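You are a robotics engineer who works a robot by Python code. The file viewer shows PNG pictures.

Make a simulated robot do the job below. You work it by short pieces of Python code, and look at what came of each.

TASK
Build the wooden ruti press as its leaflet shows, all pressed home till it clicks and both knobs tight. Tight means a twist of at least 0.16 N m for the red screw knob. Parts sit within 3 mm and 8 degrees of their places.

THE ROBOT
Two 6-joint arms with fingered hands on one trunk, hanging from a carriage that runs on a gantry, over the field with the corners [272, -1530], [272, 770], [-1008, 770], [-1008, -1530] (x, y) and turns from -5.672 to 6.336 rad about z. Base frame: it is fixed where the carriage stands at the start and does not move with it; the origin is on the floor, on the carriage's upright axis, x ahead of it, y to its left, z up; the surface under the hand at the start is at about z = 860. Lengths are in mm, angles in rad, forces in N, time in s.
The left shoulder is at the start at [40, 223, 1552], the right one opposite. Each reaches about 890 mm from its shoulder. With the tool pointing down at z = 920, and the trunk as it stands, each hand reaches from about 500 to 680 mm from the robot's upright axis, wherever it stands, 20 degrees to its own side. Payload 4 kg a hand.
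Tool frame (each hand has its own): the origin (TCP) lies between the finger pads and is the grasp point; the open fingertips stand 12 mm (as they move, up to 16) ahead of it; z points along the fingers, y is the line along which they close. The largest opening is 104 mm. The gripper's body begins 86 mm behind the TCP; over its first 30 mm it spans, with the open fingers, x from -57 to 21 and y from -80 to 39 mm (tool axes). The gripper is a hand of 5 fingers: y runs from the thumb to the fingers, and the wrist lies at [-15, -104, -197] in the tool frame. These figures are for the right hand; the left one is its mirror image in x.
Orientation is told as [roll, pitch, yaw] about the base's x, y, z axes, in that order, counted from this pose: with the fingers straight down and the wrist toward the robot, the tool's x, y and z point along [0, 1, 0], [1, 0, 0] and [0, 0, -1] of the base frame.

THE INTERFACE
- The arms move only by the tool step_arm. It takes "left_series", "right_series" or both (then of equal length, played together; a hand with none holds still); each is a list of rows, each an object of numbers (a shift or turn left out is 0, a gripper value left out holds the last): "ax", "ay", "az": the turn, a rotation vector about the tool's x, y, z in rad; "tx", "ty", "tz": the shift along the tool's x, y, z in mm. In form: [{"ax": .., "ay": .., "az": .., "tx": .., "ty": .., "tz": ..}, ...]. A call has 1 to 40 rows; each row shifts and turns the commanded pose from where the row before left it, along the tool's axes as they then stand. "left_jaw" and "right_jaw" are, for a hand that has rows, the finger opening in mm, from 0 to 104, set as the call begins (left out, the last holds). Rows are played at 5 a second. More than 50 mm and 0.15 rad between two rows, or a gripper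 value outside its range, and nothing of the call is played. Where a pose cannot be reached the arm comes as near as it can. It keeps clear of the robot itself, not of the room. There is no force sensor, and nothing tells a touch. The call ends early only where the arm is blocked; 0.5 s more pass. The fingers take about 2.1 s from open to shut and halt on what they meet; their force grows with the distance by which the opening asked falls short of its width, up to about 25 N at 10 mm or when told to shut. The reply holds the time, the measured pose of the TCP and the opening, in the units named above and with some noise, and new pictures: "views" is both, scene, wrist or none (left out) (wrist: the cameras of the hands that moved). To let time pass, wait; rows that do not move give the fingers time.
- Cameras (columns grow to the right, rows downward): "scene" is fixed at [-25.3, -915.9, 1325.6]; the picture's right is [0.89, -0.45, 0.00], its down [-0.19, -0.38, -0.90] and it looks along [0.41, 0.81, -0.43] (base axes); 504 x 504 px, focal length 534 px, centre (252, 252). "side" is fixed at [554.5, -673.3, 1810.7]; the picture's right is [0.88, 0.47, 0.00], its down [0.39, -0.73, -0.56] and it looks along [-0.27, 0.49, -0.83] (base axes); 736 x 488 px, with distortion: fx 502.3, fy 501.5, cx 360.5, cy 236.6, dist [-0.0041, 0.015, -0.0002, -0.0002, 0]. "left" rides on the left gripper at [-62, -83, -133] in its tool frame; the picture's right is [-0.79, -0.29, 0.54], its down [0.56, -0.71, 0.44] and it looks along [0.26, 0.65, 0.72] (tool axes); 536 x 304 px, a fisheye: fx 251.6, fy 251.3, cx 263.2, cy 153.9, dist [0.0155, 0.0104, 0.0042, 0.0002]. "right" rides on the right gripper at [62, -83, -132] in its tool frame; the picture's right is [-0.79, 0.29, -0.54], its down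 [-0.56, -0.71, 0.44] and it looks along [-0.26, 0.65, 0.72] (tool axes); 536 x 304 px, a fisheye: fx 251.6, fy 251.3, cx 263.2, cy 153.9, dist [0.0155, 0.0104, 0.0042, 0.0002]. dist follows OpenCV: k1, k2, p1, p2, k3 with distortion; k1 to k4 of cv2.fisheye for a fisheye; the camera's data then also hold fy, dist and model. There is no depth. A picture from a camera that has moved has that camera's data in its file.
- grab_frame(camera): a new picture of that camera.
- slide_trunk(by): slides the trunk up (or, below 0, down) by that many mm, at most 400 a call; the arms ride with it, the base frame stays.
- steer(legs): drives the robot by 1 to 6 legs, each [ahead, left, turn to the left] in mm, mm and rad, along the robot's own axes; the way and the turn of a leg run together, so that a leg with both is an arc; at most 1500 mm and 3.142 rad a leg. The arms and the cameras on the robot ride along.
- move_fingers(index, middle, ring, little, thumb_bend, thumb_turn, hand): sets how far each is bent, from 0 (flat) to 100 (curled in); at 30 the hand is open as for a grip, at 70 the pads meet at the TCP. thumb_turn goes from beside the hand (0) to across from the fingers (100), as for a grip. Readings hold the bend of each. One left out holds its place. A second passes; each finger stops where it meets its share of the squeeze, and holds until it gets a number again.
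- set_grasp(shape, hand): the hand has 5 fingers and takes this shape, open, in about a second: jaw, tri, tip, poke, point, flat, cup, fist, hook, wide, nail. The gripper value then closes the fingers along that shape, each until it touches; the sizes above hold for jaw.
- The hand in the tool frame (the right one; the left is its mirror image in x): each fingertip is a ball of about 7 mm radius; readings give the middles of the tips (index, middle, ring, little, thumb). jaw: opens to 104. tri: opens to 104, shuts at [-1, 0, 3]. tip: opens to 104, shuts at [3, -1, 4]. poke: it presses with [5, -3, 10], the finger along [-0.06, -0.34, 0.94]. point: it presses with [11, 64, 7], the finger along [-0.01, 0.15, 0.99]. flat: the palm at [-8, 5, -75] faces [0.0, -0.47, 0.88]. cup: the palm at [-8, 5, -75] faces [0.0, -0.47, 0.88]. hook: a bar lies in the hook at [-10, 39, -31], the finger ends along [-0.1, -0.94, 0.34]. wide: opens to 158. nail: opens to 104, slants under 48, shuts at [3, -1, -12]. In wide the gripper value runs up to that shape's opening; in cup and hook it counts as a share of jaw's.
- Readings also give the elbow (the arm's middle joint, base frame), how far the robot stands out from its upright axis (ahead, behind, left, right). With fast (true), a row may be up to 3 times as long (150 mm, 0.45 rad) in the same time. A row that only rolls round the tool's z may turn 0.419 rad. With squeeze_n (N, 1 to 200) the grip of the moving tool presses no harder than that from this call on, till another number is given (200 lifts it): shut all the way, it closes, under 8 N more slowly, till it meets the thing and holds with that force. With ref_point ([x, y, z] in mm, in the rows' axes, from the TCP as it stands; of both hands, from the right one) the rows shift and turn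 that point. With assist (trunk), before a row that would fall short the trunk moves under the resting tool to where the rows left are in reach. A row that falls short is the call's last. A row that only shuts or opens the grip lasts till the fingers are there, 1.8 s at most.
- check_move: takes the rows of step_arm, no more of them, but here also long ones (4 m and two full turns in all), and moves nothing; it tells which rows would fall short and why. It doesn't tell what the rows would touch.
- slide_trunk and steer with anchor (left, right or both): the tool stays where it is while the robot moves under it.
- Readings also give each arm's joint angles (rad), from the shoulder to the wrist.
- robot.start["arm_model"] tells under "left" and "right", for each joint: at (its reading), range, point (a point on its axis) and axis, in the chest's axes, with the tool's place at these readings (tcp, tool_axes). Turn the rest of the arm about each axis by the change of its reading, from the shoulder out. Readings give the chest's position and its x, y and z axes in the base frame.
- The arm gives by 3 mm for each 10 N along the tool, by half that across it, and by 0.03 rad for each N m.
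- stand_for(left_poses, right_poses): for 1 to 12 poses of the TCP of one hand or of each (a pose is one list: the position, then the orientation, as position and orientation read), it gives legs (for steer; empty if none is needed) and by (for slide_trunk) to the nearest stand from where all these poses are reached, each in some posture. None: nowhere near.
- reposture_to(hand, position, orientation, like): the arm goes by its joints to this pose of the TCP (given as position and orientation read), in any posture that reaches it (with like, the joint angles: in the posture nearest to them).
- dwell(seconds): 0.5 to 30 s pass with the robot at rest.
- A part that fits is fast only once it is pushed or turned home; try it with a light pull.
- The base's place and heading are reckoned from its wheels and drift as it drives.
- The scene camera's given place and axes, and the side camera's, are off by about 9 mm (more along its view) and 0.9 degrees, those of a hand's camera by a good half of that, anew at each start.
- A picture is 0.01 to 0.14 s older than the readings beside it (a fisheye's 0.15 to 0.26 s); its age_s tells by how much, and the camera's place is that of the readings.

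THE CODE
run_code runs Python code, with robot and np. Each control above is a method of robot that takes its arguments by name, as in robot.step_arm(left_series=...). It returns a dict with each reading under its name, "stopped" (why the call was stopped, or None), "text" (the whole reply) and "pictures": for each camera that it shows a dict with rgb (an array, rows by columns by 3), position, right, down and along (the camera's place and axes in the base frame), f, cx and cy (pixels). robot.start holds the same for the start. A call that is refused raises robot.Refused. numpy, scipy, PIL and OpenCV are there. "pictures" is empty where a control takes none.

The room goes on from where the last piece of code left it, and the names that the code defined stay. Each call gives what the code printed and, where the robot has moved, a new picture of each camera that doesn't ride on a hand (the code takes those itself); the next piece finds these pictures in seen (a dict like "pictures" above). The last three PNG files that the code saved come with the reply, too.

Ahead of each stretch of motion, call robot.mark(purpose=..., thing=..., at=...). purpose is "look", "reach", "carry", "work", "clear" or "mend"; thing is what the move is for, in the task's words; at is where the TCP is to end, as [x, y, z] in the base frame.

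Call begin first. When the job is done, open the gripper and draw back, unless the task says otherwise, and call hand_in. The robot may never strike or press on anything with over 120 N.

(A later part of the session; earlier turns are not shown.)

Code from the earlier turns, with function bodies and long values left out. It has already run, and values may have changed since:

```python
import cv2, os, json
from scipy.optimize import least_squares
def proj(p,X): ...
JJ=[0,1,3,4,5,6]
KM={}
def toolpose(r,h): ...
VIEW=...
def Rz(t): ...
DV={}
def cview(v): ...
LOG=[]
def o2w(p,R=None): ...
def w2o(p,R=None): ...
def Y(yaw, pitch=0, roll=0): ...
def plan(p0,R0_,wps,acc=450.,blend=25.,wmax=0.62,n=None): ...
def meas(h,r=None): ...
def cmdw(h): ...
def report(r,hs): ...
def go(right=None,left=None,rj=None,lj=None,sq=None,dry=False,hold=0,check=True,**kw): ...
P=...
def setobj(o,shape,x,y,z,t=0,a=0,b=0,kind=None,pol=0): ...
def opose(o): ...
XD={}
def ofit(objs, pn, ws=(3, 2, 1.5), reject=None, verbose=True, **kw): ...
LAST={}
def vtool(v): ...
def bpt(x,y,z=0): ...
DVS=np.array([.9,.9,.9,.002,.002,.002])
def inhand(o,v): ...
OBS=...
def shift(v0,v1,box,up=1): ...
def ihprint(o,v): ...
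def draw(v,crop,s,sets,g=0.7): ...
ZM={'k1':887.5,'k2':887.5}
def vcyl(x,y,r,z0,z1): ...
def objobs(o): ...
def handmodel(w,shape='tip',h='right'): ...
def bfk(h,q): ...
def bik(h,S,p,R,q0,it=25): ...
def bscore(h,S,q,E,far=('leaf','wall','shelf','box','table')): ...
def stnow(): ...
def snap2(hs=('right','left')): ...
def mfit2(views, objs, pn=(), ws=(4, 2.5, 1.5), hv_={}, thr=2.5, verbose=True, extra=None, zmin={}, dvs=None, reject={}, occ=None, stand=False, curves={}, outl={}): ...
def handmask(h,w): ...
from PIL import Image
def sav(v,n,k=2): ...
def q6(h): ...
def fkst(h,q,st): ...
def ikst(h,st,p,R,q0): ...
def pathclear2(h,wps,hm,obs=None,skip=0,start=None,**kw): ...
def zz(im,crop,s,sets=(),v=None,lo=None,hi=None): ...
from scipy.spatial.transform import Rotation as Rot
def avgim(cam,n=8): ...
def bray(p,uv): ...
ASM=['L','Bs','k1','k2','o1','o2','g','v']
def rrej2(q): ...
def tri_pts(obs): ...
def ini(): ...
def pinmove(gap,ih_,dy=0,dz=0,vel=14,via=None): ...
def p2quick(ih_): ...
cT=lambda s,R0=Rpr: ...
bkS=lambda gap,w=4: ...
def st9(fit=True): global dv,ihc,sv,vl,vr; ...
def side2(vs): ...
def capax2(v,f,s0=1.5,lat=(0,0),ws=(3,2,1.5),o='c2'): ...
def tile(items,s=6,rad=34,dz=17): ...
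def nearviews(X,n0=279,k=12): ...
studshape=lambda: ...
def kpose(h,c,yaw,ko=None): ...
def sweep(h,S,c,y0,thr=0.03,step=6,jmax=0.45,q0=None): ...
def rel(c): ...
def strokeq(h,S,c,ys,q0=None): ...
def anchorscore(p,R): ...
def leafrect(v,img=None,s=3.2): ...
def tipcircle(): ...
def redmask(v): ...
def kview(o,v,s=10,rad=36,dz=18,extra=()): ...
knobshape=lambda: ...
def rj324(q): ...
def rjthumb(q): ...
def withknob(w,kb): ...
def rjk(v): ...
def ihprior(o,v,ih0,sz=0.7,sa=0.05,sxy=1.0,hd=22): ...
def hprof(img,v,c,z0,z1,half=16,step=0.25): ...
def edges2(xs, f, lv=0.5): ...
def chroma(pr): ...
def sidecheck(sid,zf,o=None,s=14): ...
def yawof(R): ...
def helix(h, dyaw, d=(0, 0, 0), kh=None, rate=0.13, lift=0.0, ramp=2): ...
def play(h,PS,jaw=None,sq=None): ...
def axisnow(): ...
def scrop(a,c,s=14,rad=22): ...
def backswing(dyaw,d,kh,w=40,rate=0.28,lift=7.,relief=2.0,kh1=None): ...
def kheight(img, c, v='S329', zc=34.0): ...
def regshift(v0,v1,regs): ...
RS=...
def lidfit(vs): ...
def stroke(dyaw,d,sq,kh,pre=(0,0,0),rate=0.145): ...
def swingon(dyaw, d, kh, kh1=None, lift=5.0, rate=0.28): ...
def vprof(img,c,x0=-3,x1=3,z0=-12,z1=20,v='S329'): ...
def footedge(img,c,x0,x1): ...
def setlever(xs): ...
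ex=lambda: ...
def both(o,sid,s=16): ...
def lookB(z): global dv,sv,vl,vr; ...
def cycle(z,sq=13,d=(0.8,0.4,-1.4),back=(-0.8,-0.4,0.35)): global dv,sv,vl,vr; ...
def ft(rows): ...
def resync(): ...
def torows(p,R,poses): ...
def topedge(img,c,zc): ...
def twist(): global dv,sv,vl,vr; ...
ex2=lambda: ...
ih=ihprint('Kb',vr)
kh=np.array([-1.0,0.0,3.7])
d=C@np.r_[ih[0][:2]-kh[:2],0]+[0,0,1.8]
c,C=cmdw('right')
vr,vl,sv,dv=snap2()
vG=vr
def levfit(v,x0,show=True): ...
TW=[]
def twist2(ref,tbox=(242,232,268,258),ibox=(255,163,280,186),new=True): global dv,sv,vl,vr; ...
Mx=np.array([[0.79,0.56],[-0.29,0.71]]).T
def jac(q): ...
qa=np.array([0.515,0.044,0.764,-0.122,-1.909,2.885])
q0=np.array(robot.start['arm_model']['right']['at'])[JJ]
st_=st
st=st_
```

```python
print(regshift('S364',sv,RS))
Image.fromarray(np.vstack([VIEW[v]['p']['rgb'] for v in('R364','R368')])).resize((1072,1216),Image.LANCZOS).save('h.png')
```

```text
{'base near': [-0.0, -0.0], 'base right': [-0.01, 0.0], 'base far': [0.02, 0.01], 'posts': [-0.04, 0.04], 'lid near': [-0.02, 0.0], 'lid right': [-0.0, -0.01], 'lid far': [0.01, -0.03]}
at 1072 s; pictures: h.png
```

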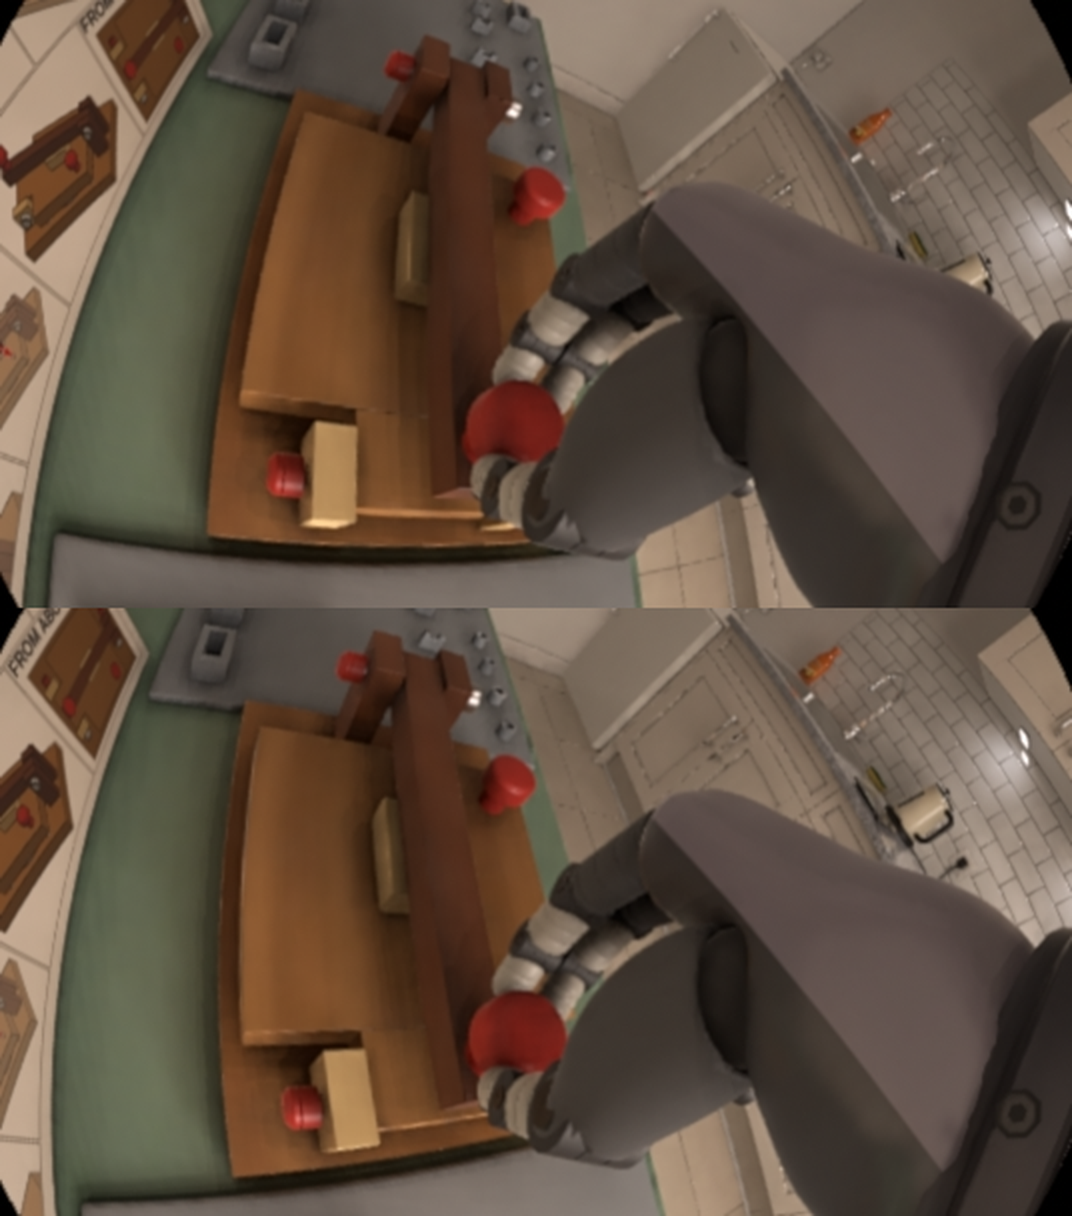

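```python
r=robot.dwell(seconds=0.5); report(r,['right']); axisnow(); row=twist2(vG); print((np.linalg.solve(Mx,shift('R356',vr,(242,234,268,260))[:2])*0.62).round(1))
def farrot(v0,v1):
    p0=cview(v0); p1=cview(v1); a=cv2.cvtColor(p0['rgb'],cv2.COLOR_RGB2GRAY); b=cv2.cvtColor(p1['rgb'],cv2.COLOR_RGB2GRAY)
    m=np.zeros(a.shape,np.uint8); cv2.fillPoly(m,[np.array([[345,15],[500,15],[525,110],[490,140],[440,110],[380,80],[345,70]])],255)
    pts=cv2.goodFeaturesToTrack(a,80,0.02,5,mask=m); X=[]
    for uv in pts[:,0]:
        d=bray(p0,uv.astype(float)); X.append(p0['position']+d*2200)
    X=np.array(X); g=proj(p1,X).astype(np.float32).reshape(-1,1,2)
    q,ok,er=cv2.calcOpticalFlowPyrLK(a,b,pts,g.copy(),winSize=(11,11),maxLevel=1,criteria=(3,60,0.001),flags=cv2.OPTFLOW_USE_INITIAL_FLOW); k=ok[:,0]>0
    o=p1['position']; f=lambda x:(proj(p1,(X[k]-o)@Rot.from_rotvec(x).as_matrix()+o)-q[k,0]).ravel()
    s=least_squares(f,np.zeros(3),loss='cauchy',f_scale=0.2); Rt=Rot.from_rotvec(s.x).as_matrix()@vtool(v1)[1]
    return (yawof(Rt)-yawof(vtool(v0)[1])+180)%360-180,np.median(abs(s.fun))
prev='R363'; tot=0
for v,cmd in(('R364',0),('R365',-3.5),('R366',-7),('R367',-10.5),(vr,-10.5)):
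    dy,e=farrot(prev,v); tot+=dy; print(v,'turn %.2f lag %.2f'%(tot,tot-cmd),round(e,2)); prev=v
```

```text
r t=1072.8 pos [415.7 142.8 991.7] err [ 0.7 -0.5 -0.2] roterr [-0.09  0.56  0.54] w 21.8 chest 1579
yaw -125 axis meas [414.9 143.3 988. ] cmd [414.3 143.8 988.2] tips [[7.1, 17.4, 4.4], [-10.1, 19.2, 3.5], [-1.3, -19.6, 2.5]] q [ 0.47  0.    0.82 -0.3  -1.87  2.64]
{'v': 'R369', 'thumb': array([ 2.39, -1.17]), 'index': array([0.2, 0.5]), 'lagcam': np.float64(0.61), 'lagq': np.float64(0.52), 'lagread': np.float64(0.55), 'dq': array([ 11,   0, -22,  -2,   4,  -9])}
[ 1.5 -2.8]
R364 turn -0.03 lag -0.03 0.1
R365 turn -1.90 lag 1.60 0.15
R366 turn -6.55 lag 0.45 0.14
R367 turn -9.18 lag 1.32 0.12
R369 turn -10.13 lag 0.37 0.13
at 1073 s; pictures: scene, side
```

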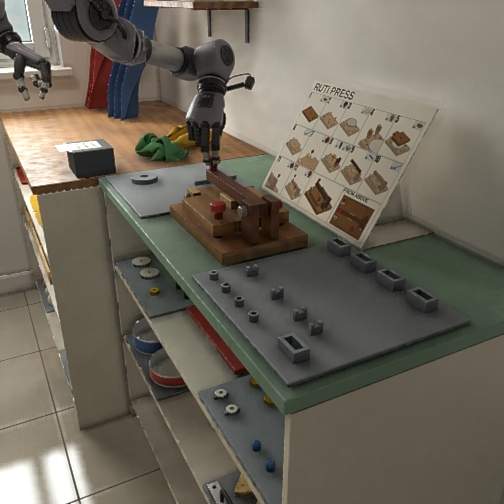

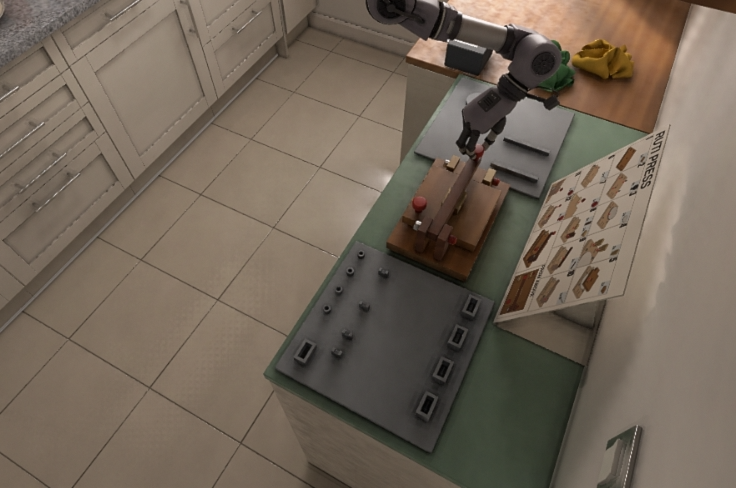

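```python
def knobin(v):
    pv,Rv=vtool(v); c=pv+Rv@[-2,0,27.5]; setobj('Kt',knobshape,c[0],c[1],c[2])
    ofit({'Kt':[v]},['Kt.x','Kt.y'],ws=(5,3,2,1.5),reject={v:lambda q:q[1]>226 or q[0]>282-(q[1]-200)*0.42},verbose=False); return inhand('Kt',v)[0].round(1)
print([(v,knobin(v).tolist()) for v in('R359','R360','R364','R369')])
lagtot=0.37; prev=vr
def tstep(dy,d,sq=None,ref=None,pre=0):
    global lagtot,prev
    PS=[tuple(cmdw('right'))]*pre+helix('right',dy,d,kh,rate=0.07,ramp=1); PS+=[PS[-1]]*2
    r=play('right',PS,jaw=0 if sq else None,sq=sq); row=twist2(ref or vG); t,e=farrot(prev,vr); lagtot+=t-dy; prev=vr; k=knobin(vr)
    print('   true lag %.2f'%lagtot,'knob in hand',k,'tips',np.array(r['right_fingertips'])[[0,1,4]].tolist()); return r,k
r,k=tstep(-6,(0.6,0,0),sq=25,pre=1)
if k[0]>-4.0 and r['right_gripper_width']>19: r,k=tstep(-6,(0.3,0,0))
Image.fromarray(np.hstack([zz(VIEW[t['v']]['p']['rgb'],(215,160,305,270),5) for t in TW[-3:]])).save('k2.png'); axisnow()
```

```text
[('R359', [-1.0, -0.0, 27.5]), ('R360', [-3.5, 0.0, 27.5]), ('R364', [-0.5, 0.2, 27.5]), ('R369', [-1.6, -0.2, 27.5])]
r t=1074.2 pos [414.8 142.4 991. ] err [-0.8 -0.8 -0.9] roterr [-0.15  0.44  1.04] w 20.9 chest 1579
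{'v': 'R370', 'thumb': array([ 2.8 , -1.32]), 'index': array([0.2, 0.2]), 'lagcam': np.float64(1.13), 'lagq': np.float64(1.06), 'lagread': np.float64(1.05), 'dq': array([  8,  -3, -18, -10,   8, -16])}
   true lag 0.87 knob in hand [-1.5 -0.2 27.5] tips [[7.1, 18.3, 3.1], [-10.1, 19.2, 3.5], [-3.1, -19.4, 2.8]]
r t=1075.3 pos [416.  143.1 991.2] err [ 0.2 -0.  -0.7] roterr [-0.12  0.04  1.32] w 20.8 chest 1579
{'v': 'R371', 'thumb': array([ 3.39, -0.72]), 'index': array([0.2, 0.2]), 'lagcam': np.float64(1.6), 'lagq': np.float64(1.5), 'lagread': np.float64(1.32), 'dq': array([  5,  -4, -14, -17,  10, -22])}
   true lag 1.34 knob in hand [-1.6 -0.1 27.5] tips [[7.1, 18.3, 3.1], [-10.1, 19.2, 3.5], [-3.1, -19.4, 2.8]]
yaw -136 axis meas [415.3 143.8 987.5] cmd [415.2 143.8 988.2] tips [[7.1, 18.3, 3.1], [-10.1, 19.2, 3.5], [-3.1, -19.4, 2.8]] q [ 0.52  0.03  0.75 -0.18 -1.89  2.82]
at 1075 s; pictures: scene, side, k2.png
```

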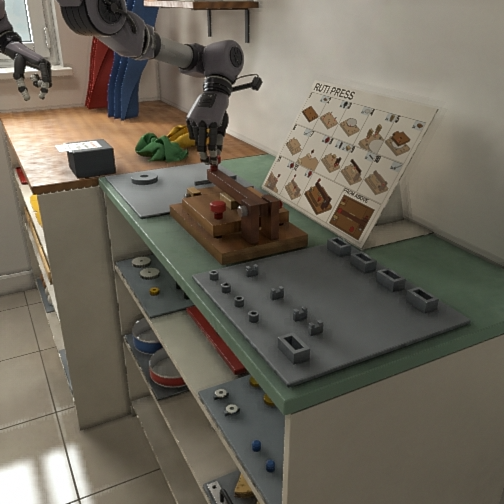

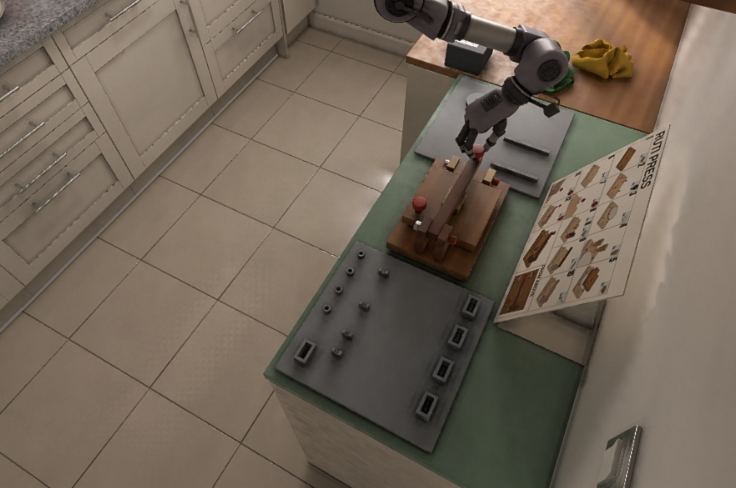

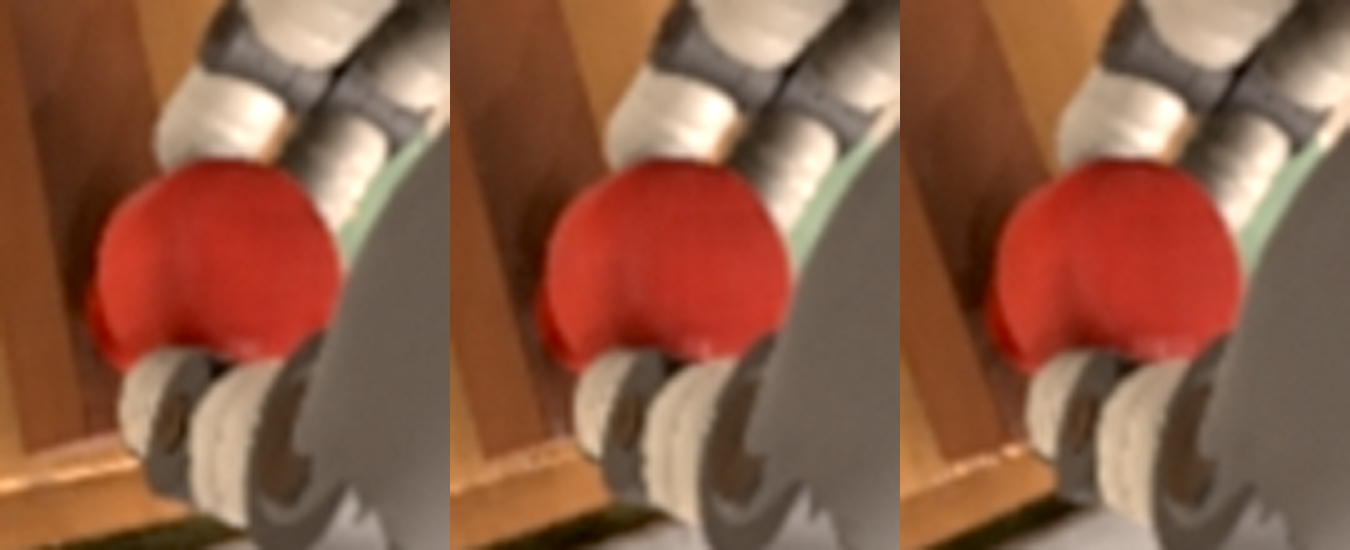

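```python
s_=levfit(vr,409.5,show=False); print(regshift('S364',sv,RS))
wr=lambda x:(x+180)%360-180
for t,y_ in((904.7,60),(911.0,-135),(925.0,-138),(939.5,-138),(952.1,3),(956.1,-138),(971.4,-138),(972.6,-151),(973.5,-147.5),(974.3,-147.5)):
    l=min(LOG,key=lambda l:abs(l['clock']-t)); qm=np.array(l['right_joint angles'])[JJ]
    Rr_=o2w(*toolpose(l,'right'))[1]
    print(t,'lag joints %.2f reading %.2f'%(wr(yawof(fkst('right',qm,stnow())[1])-y_),wr(yawof(Rr_)-y_)),l['right_gripper_width'])
for v0,v1,cmd in(('R340','R334',0),('R340','R336',0),('R340','R331',3),('R340','R342',0),('R342','R343',-13),('R343','R344',3.5)):
    t,e=farrot(v0,v1); print(v0,v1,'lag change %.2f'%(t-cmd),round(e,2))
```

```text
stud by lever [412.4 141.1 963. ] nominal [408.  141.4 963.2]
{'base near': [-0.02, -0.02], 'base right': [-0.03, -0.0], 'base far': [0.03, 0.01], 'posts': [-0.05, 0.01], 'lid near': [0.02, 0.05], 'lid right': [0.0, -0.07], 'lid far': [0.01, 0.0]}
904.7 lag joints 0.60 reading 0.64 22.5
911.0 lag joints 0.69 reading 0.78 24.0
925.0 lag joints 0.56 reading 0.51 22.0
939.5 lag joints 0.87 reading 0.91 21.4
952.1 lag joints 0.70 reading 0.63 22.9
956.1 lag joints 0.62 reading 0.51 22.5
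971.4 lag joints 1.00 reading 1.03 20.7
972.6 lag joints 1.30 reading 1.31 20.6
973.5 lag joints 1.02 reading 0.96 20.6
974.3 lag joints 0.73 reading 0.79 27.2
R340 R334 lag change -1.64 0.21
R340 R336 lag change -0.14 0.2
R340 R331 lag change -1.55 0.31
R340 R342 lag change 0.30 0.13
R342 R343 lag change -0.08 0.4
R343 R344 lag change -1.95 0.21
at 1075 s; pictures: none, as the robot has not moved
```

```python
robot.mark(purpose='work',thing='lever',at=w2o(cmdw('right')[0]+[-4.5,0,0],np.eye(3))[0].round().tolist())
PS=helix('right',6,(-4.4,0,0.2),kh,rate=0.03,ramp=1); PS+=[PS[-1]]
r=play('right',PS,jaw=0,sq=14); row=twist2(vG); print(knobin(vr)); axisnow()
s_=levfit(vr,408.5)
```

```text
r t=1077.0 pos [410.1 139.2 993.5] err [-1.4 -4.   1.4] roterr [-0.18  0.23  0.07] w 21.7 chest 1579
{'v': 'R372', 'thumb': array([2.92, 0.12]), 'index': array([0.6, 1.8]), 'lagcam': np.float64(0.22), 'lagq': np.float64(0.04), 'lagread': np.float64(0.07), 'dq': array([  6,   3, -16,   1,   4,  -2])}
[-4.2 -1.6 27.5]
yaw -132 axis meas [409.4 139.8 989.8] cmd [410.8 143.8 988.4] tips [[7.0, 15.5, 3.0], [-10.1, 19.2, 3.5], [7.3, -15.1, 1.8]] q [ 0.48  0.02  0.81 -0.23 -1.9   2.74]
n 1072 med px 0.21 v.x=407.2(0.065) v.t=0.0126(0.00072)
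{'L@R372': 331, 'Bs@R372': 345, 'k1@R372': 65, 'o1@R372': 34, 'o2@R372': 78, 'g@R372': 34, 'v@R372': 175} {'R372': [-2.0, -2.4, 0.1]}
stud by lever [405.8 141.1 963. ] nominal [408.  141.4 963.2]
at 1077 s; pictures: scene, side, k.png
```

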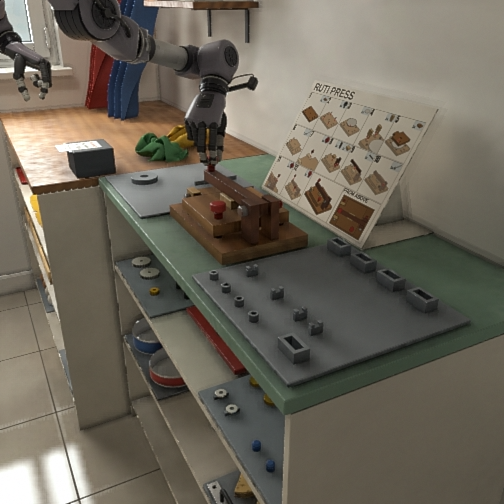

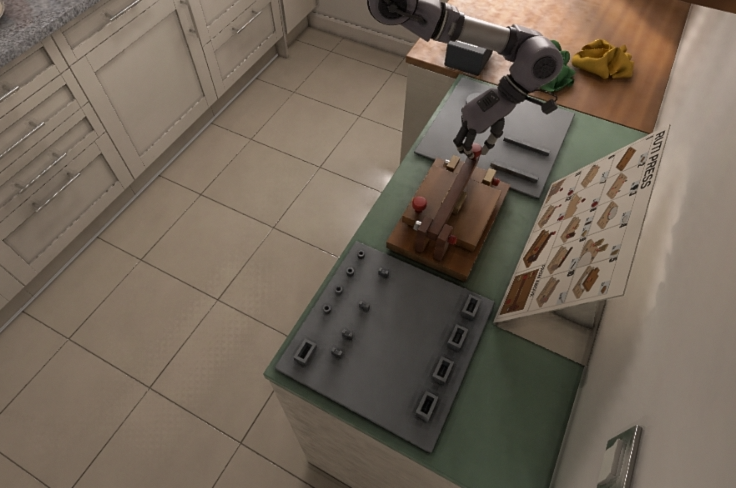

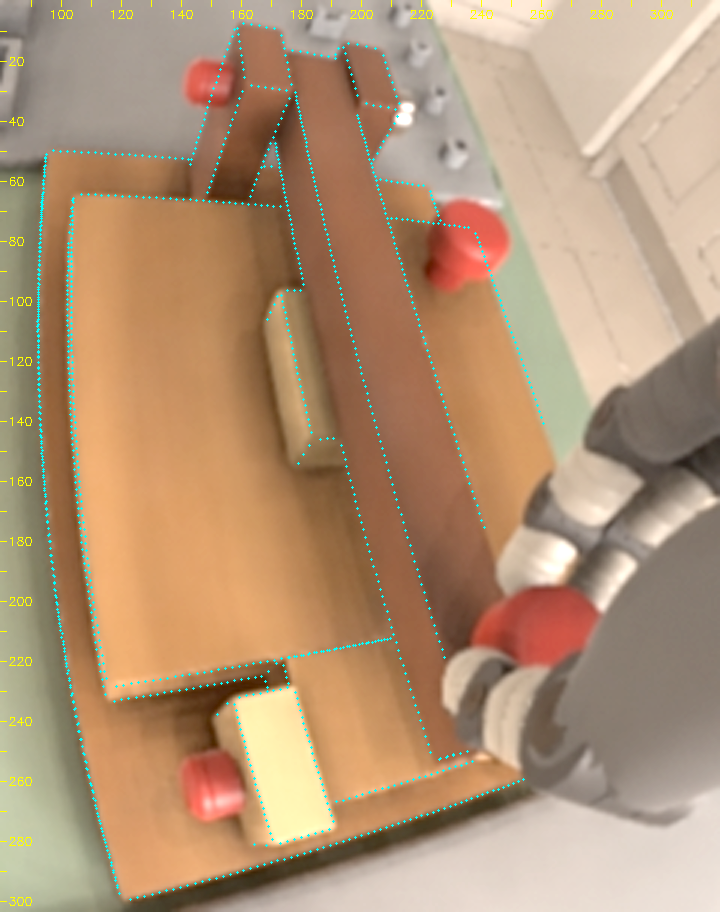

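```python
c,C=cmdw('right')
robot.mark(purpose='clear',thing='red screw knob',at=w2o(c+[0,0,60],C)[0].round().tolist())
r=play('right',[(c+[-0.3,-1.5,0.3],C),(c+[-0.3,-1.5,0.3],C),(c+[-0.3,-1,0.3],C),(c+[-0.3,-0.5,0.3],C)],jaw=44,sq=200); axisnow()
vr,vl,sv,dv=snap2(); s_=levfit(vr,406.5)
setobj('Kb',knobshape,s_[0],s_[1],963); ofit({'Kb':[vr]},['Kb.x','Kb.y'],ws=(6,4,2,1.5),reject={vr:lambda q:q[0]>284-(q[1]-200)*0.42},verbose=False); ih=ihprint('Kb',vr)
print(regshift('S364',sv,RS))
```

```text
r t=1078.3 pos [410.7 142.7 992.2] err [-0.5  0.  -0.2] roterr [-0.05  0.2   0.07] w 43.3 chest 1579
yaw -132 axis meas [410.  143.3 988.5] cmd [410.5 143.3 988.7] tips [[8.1, 29.6, 4.1], [-9.5, 29.9, 4.1], [1.6, -29.5, 2.8]] q [ 0.48  0.02  0.81 -0.23 -1.9   2.74]
n 1019 med px 0.21 v.x=406.6(0.068) v.t=0.0214(0.00079)
{'L@R373': 324, 'Bs@R373': 333, 'k1@R373': 65, 'o1@R373': 34, 'o2@R373': 73, 'g@R373': 34, 'v@R373': 146} {'R373': [-2.1, -2.1, -0.4]}
stud by lever [404.2 141.1 963. ] nominal [408.  141.4 963.2]
in hand [-3.9  2.2 29. ] pose [404.3 141.6 963. ] [0. 0. 0.]
{'base near': [-0.01, 0.01], 'base right': [-0.04, 0.03], 'base far': [0.0, 0.01], 'posts': [-0.04, 0.02], 'lid near': [0.02, 0.05], 'lid right': [-0.03, -0.07], 'lid far': [0.02, -0.01]}
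at 1078 s; pictures: scene, side, k.png
```

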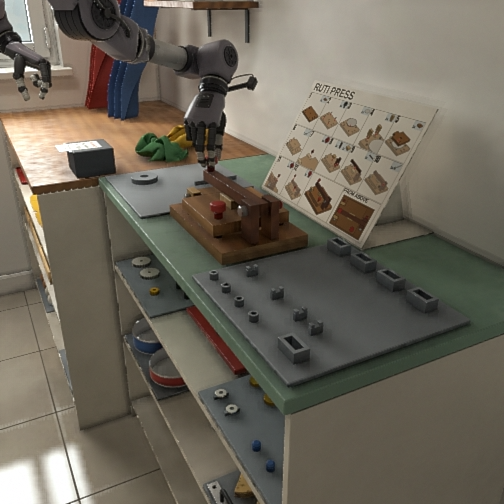

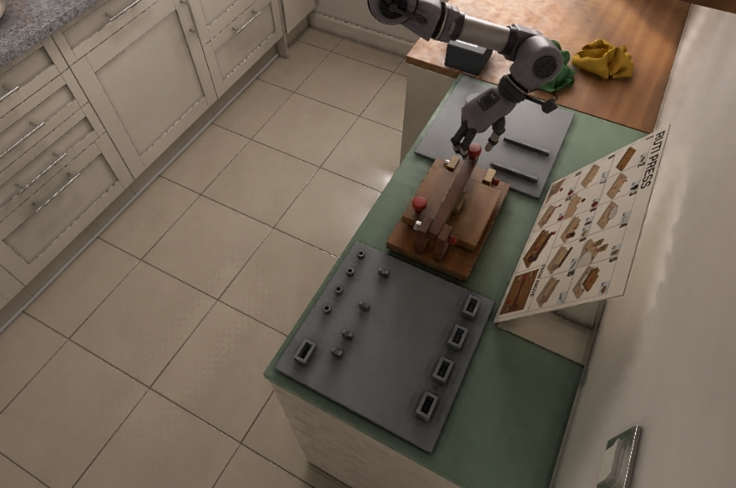

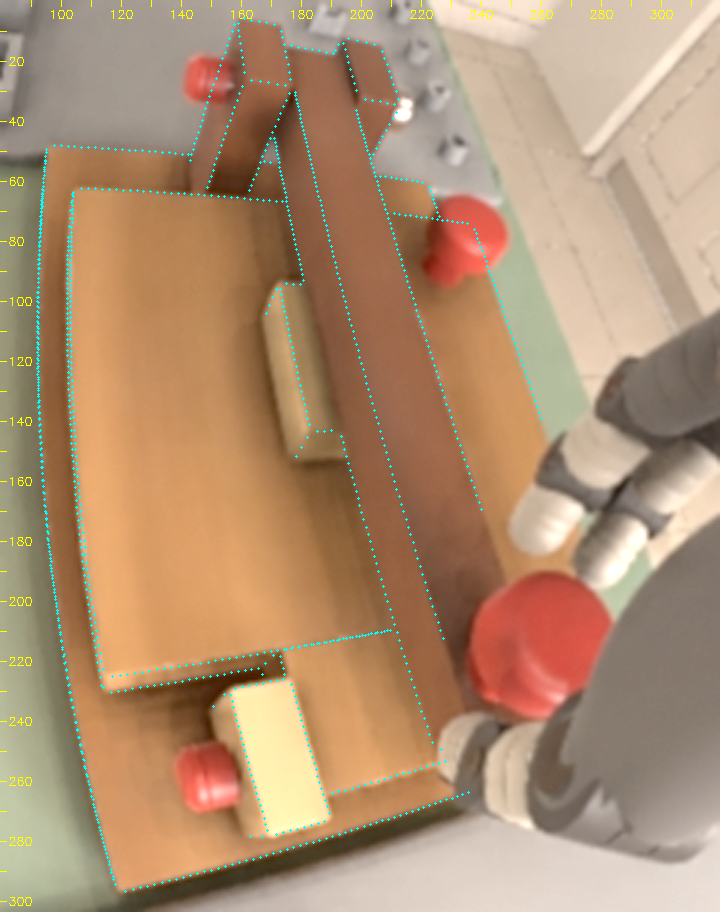

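```python
c,C=cmdw('right')
robot.mark(purpose='mend',thing='lever',at=w2o(c+[11,0,0],C)[0].round().tolist())
r=play('right',[(c+np.array([10.3,0,-1.0])*f,C) for f in(0.2,0.5,0.72,0.88,1,1)]); axisnow()
vr,vl,sv,dv=snap2(); s_=levfit(vr,406.5)
setobj('Kb',knobshape,s_[0],s_[1],963); ofit({'Kb':[vr]},['Kb.x','Kb.y'],ws=(6,4,2,1.5),reject={vr:lambda q:q[0]>284-(q[1]-200)*0.42},verbose=False); ih=ihprint('Kb',vr)
```

```text
r t=1079.7 pos [421.  143.  990.9] err [-0.5  0.3 -0.5] roterr [-0.1   0.32  0.07] w 44.4 chest 1579
yaw -132 axis meas [420.3 143.6 987.2] cmd [420.8 143.3 987.7] tips [[7.5, 29.3, 3.7], [-9.9, 29.4, 4.7], [0.2, -29.0, 3.0]] q [ 0.52  0.02  0.73 -0.22 -1.86  2.74]
n 968 med px 0.25 v.x=407.6(0.072) v.t=0.0101(0.00092)
{'L@R374': 293, 'Bs@R374': 324, 'k1@R374': 66, 'o1@R374': 34, 'o2@R374': 76, 'g@R374': 33, 'v@R374': 132} {'R374': [-2.8, -2.1, -0.4]}
stud by lever [406.5 141.1 963. ] nominal [408.  141.4 963.2]
in hand [-9.7  6.6 28.5] pose [406.9 141.7 963. ] [0. 0. 0.]
at 1080 s; pictures: scene, side, k.png
```

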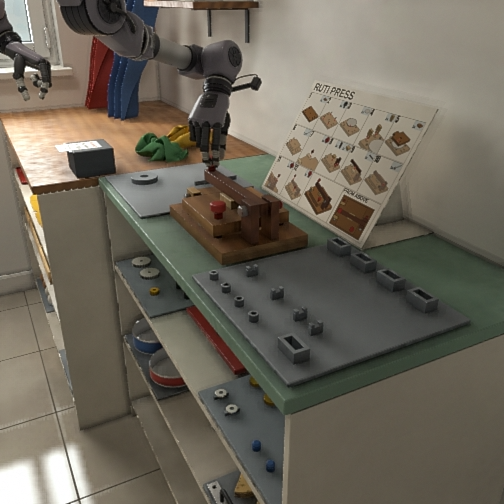

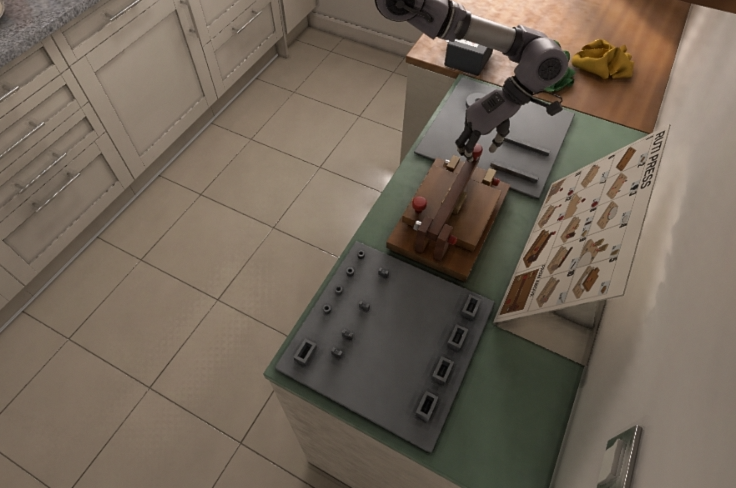

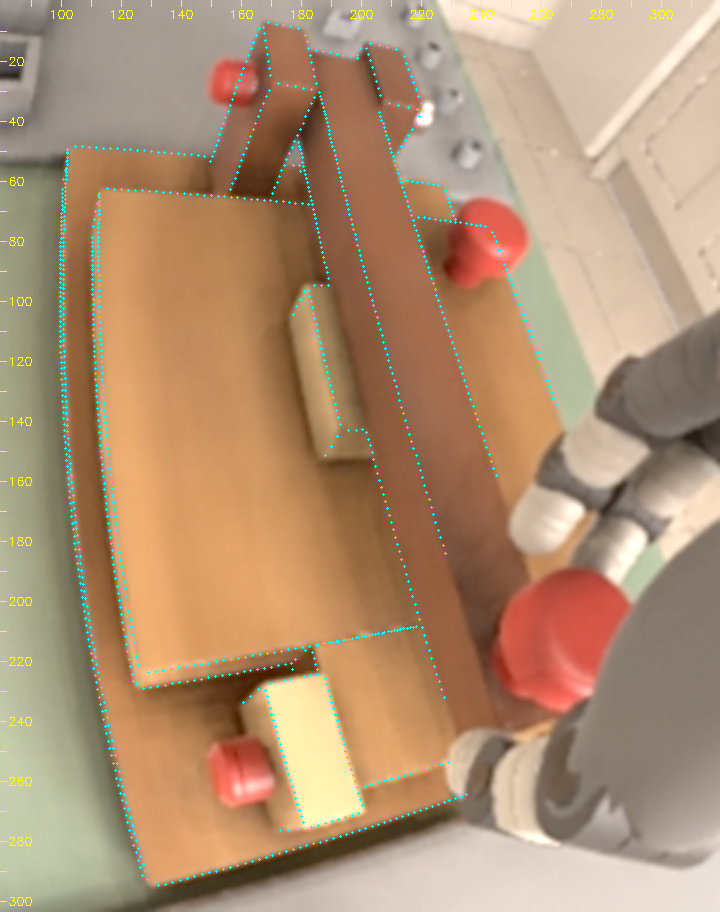

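```python
c,C=cmdw('right')
r=play('right',[(c+np.array([1.8,0,0])*f,C) for f in(0.6,1)])
OBS['knobB']=vcyl(408.2,141.5,16,963,995); OBS['knobA']=vcyl(348.8,-21.7,16,919,951); OBS['lever']=objobs('v')
c,C=cmdw('right'); pF=np.array([290.,60,1090]); RF=Y(-50,-8,0)
W_=[(c+[-9,-1,3],C,30,3),(c+[-12,-1,28],Y(-122),70,10),(np.array([375,120,1060.]),Y(-92,-5,0),200,30),(pF,RF,220)]
hm=handmodel(44,'tri','right'); print(pathclear2('right',W_,hm,skip=3))
ps=plan(c,C,W_); q=q6('right'); ss=[]
for p,R in ps:
    qn,E=bik('right',np.array([stnow()]),p,R,q,it=30); ss.append(bscore('right',np.array([stnow()]),qn,E)[0]); q=qn[0]
print(np.round(ss,2),q.round(2))
robot.mark(purpose='clear',thing='ruti press',at=w2o(pF,RF)[0].round().tolist())
r=go(right=W_)
vr,vl,sv,dv=snap2(); sav(vr,'h.png'); a=avgim('scene',10); d_=avgim('side',8)
Image.fromarray(zz(a,(160,140,325,275),8)).save('k.png'); Image.fromarray(zz(d_,(375,130,525,290),7)).save('k2.png')
```

```text
r t=1080.5 pos [424.2 142.  992. ] err [ 0.9 -0.7  0.6] roterr [-0.14  0.36  0.13] w 44.5 chest 1579
{'knobB': (-2.6, 3), 'stud3': (13.1, 3), 'lever': (17.2, 3), 'k1': (57.8, 3), 'k2': (60.4, 3)}
[0.1  0.08 0.05 0.03 0.03 0.03 0.05 0.07 0.1  0.09 0.08 0.07 0.07 0.07 0.08 0.08] [-0.42 -0.11  2.01 -0.86 -1.38  1.36]
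r t=1084.1 pos [ 289.1   60.  1091.5] err [-0.9  0.   1.5] roterr [-0.09  0.52  0.22] w 44.1 chest 1579
at 1084 s; pictures: scene, side, h.png, k.png, k2.png
```

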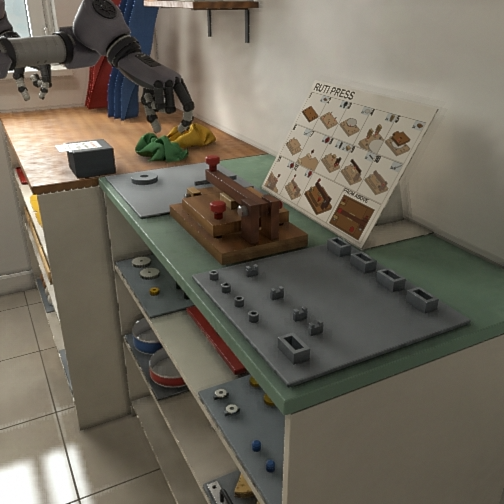

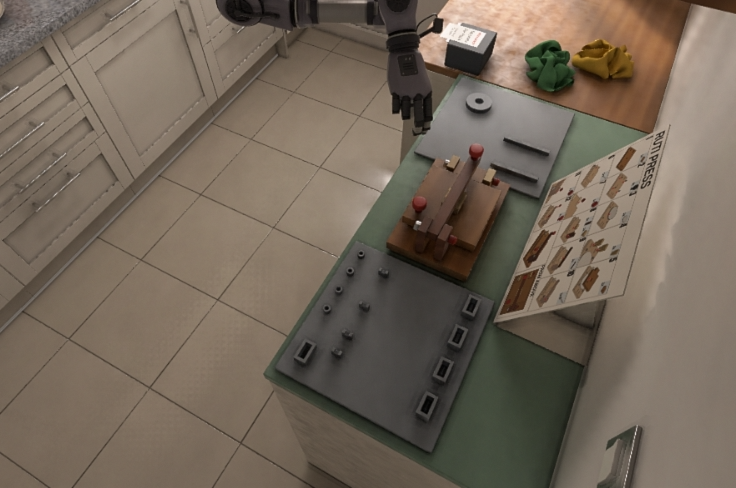

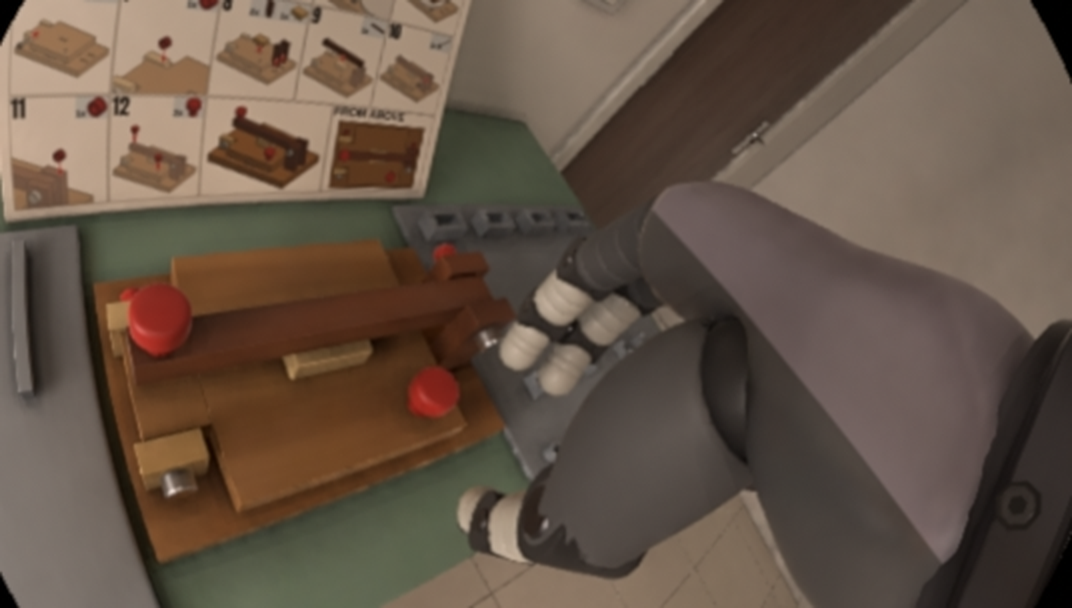

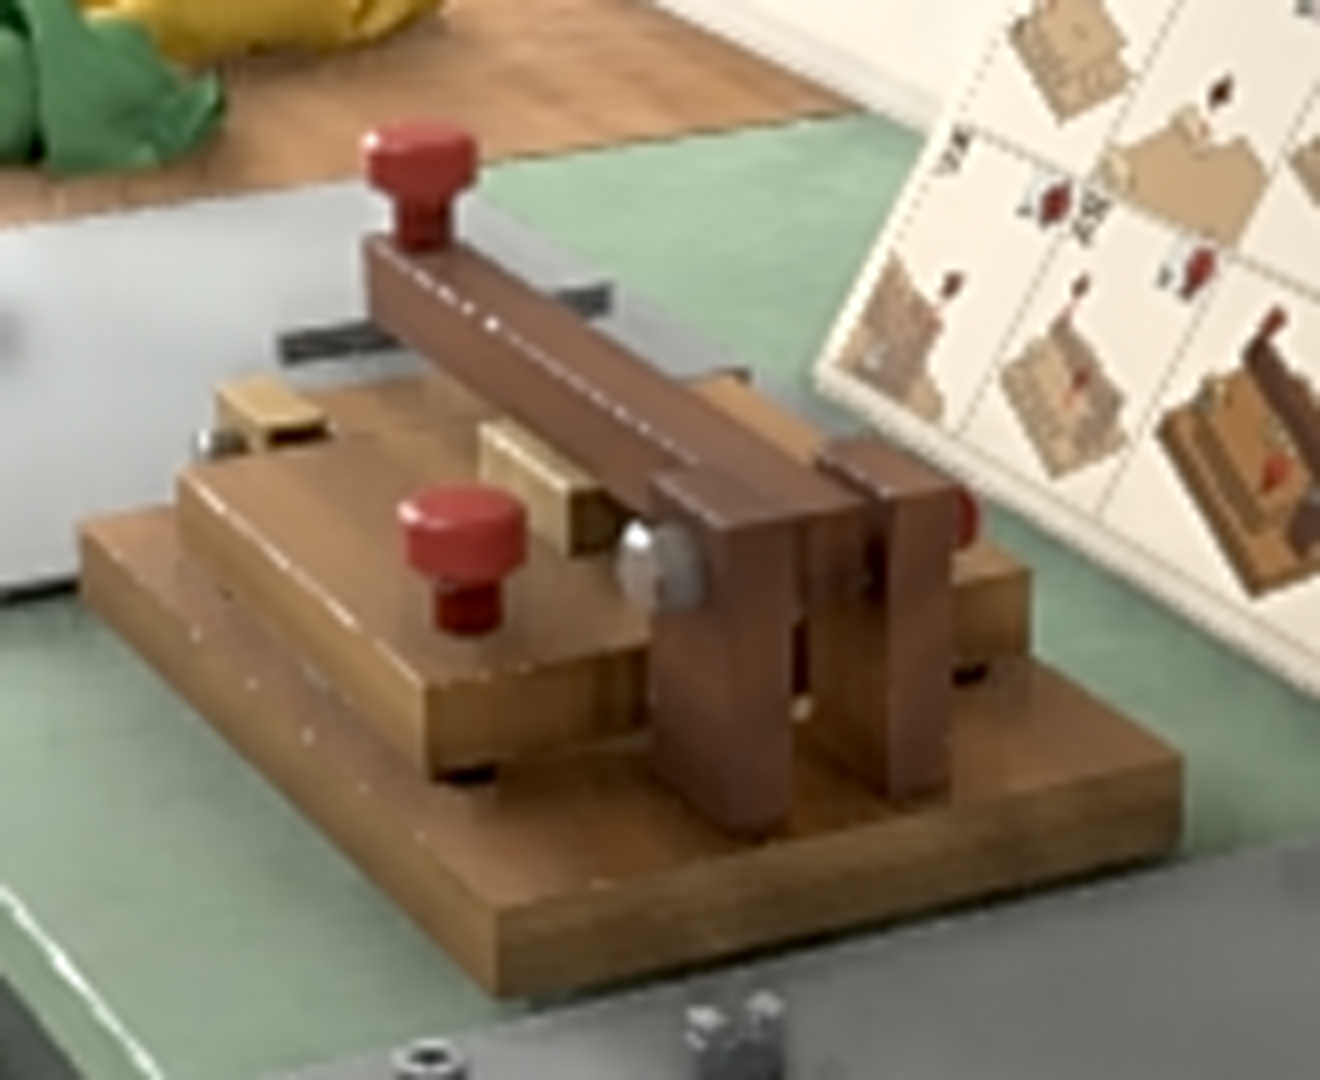

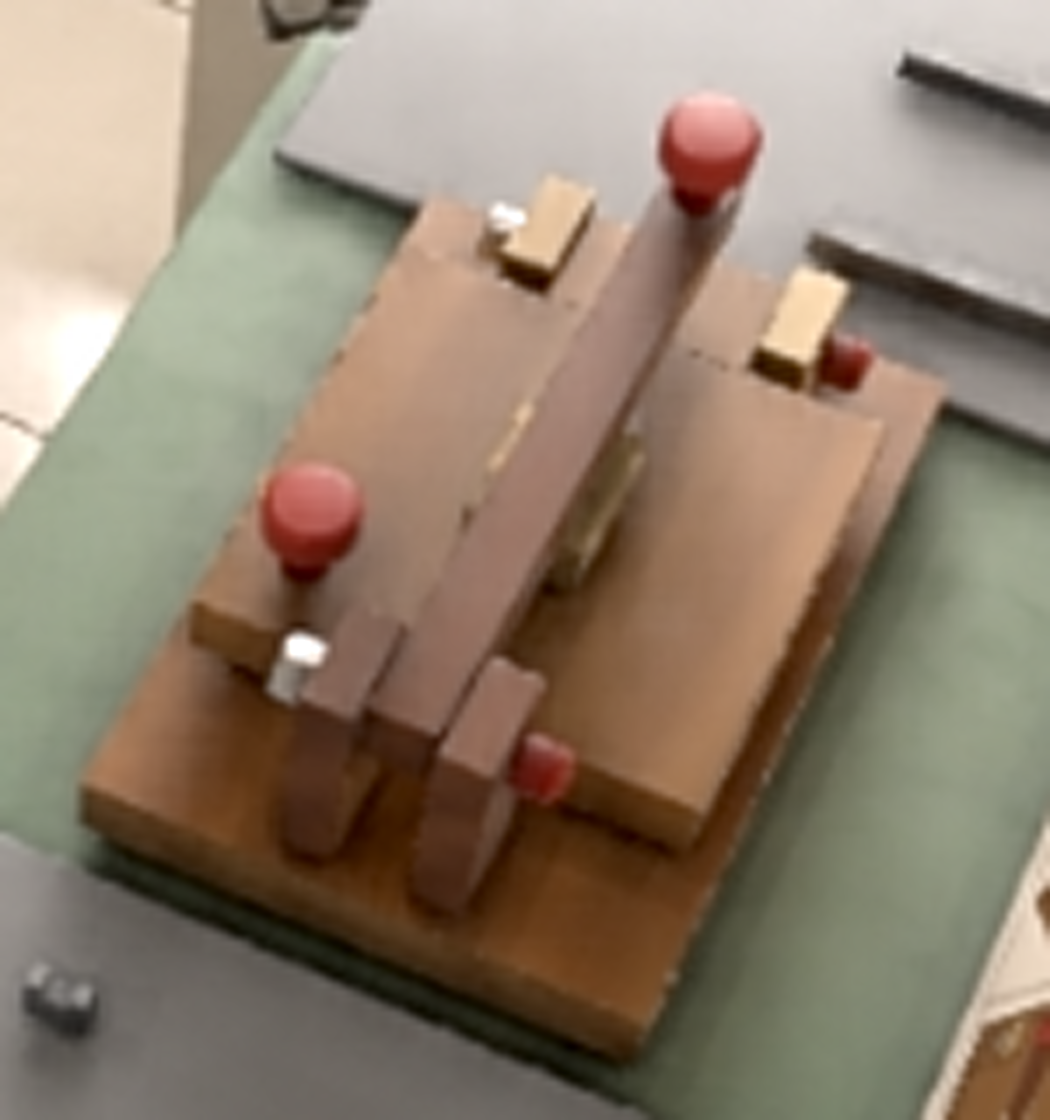

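```python
setlever(408.5); DV[vr]=np.array([-1.5,-1.2,0,0,0,0.])
hm_=handmask('right',44)
mfit2([vr],ASM,['v.x','v.t','L.x','L.t','g.x'],ws=(4,3,2,1.5),hv_={'right':vr,'left':vl},zmin=ZM,reject={vr:hm_},extra=lambda:ex2()*0.5)
b,Q2=opose('Bs')
c,Q_=opose('v'); sL=c+Q_@[0,110.2,24]; print('lever in base',((c-b)@Q2).round(1),'turn deg %.2f'%np.degrees(P['v.t']-P['Bs.t']),'stud',((sL-b)@Q2).round(1))
c,Q_=opose('L'); sA=c+Q_@[-59.6,-54.9,0]; print('lid in base',((c-b)@Q2).round(1),'turn deg %.2f'%np.degrees(P['L.t']-P['Bs.t']),'stud',((sA-b)@Q2).round(1))
print('block',((opose('g')[0]-b)@Q2).round(1))
setobj('A',knobshape,*sA); setobj('Kb',knobshape,*sL)
ofit({'A':[vr,sv,dv],'Kb':[vr,sv,dv]},['A.x','A.y','A.z','Kb.x','Kb.y','Kb.z'],ws=(4,2.5,1.5))
for o in('A','Kb'): print(o,((opose(o)[0]-b)@Q2).round(1))
Image.fromarray(draw(vr,(30,100,290,300),5,[(XD[k][0]()[0],(0,255,255)) for k in XD if k.endswith('@'+vr)])).save('k.png')
Image.fromarray(tile([('A',vr),('A',sv),('A',dv),('A',vl),('Kb',vr),('Kb',sv),('Kb',dv),('Kb',vl)],s=7,rad=24)).save('k2.png')
# the same view of the lever's end when it was known to be centred (after the third and fourth strokes)
print(regshift('S357',sv,{'lever end':(203,168,216,182),'base far':(166,203,176,217),'lid near':(204,222,232,238),'base near':(215,250,235,268)}))
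```

```text
n 879 med px 0.27 v.x=409.6(0.11) v.t=-0.00321(0.001) L.x=409.6(0.083) L.t=0.0016(0.0011) g.x=410.6(0.18)
{'L@R375': 290, 'Bs@R375': 260, 'k1@R375': 22, 'k2@R375': 45, 'o1@R375': 27, 'o2@R375': 26, 'g@R375': 23, 'v@R375': 173} {'R375': [-1.0, -2.5, 1.3]}
lever in base [ 0.7 -1.5 51.8] turn deg -0.63 stud [  1.9 108.7  75.8]
lid in base [ 0.8  1.1 31.8] turn deg -0.35 stud [-59.1 -53.4  32.1]
block [ 1.7  0.6 31.8]
n 186 med px 0.20 A.x=348.7(0.13) A.y=-21.5(0.17) A.z=920.1(0.2) Kb.x=409.4(0.16) Kb.y=141.9(0.099) Kb.z=963.0(0.24)
{'A@R375': 35, 'A@S375': 29, 'A@D375': 22, 'Kb@R375': 48, 'Kb@S375': 23, 'Kb@D375': 23}
A [-60.5 -53.4  32.8]
Kb [  1.4 109.5  75.8]
{'lever end': [0.29, -0.21], 'base far': [-0.23, 0.05], 'lid near': [-0.58, -0.18], 'base near': [-0.21, -0.07]}
at 1084 s; pictures: k.png, k2.png
```

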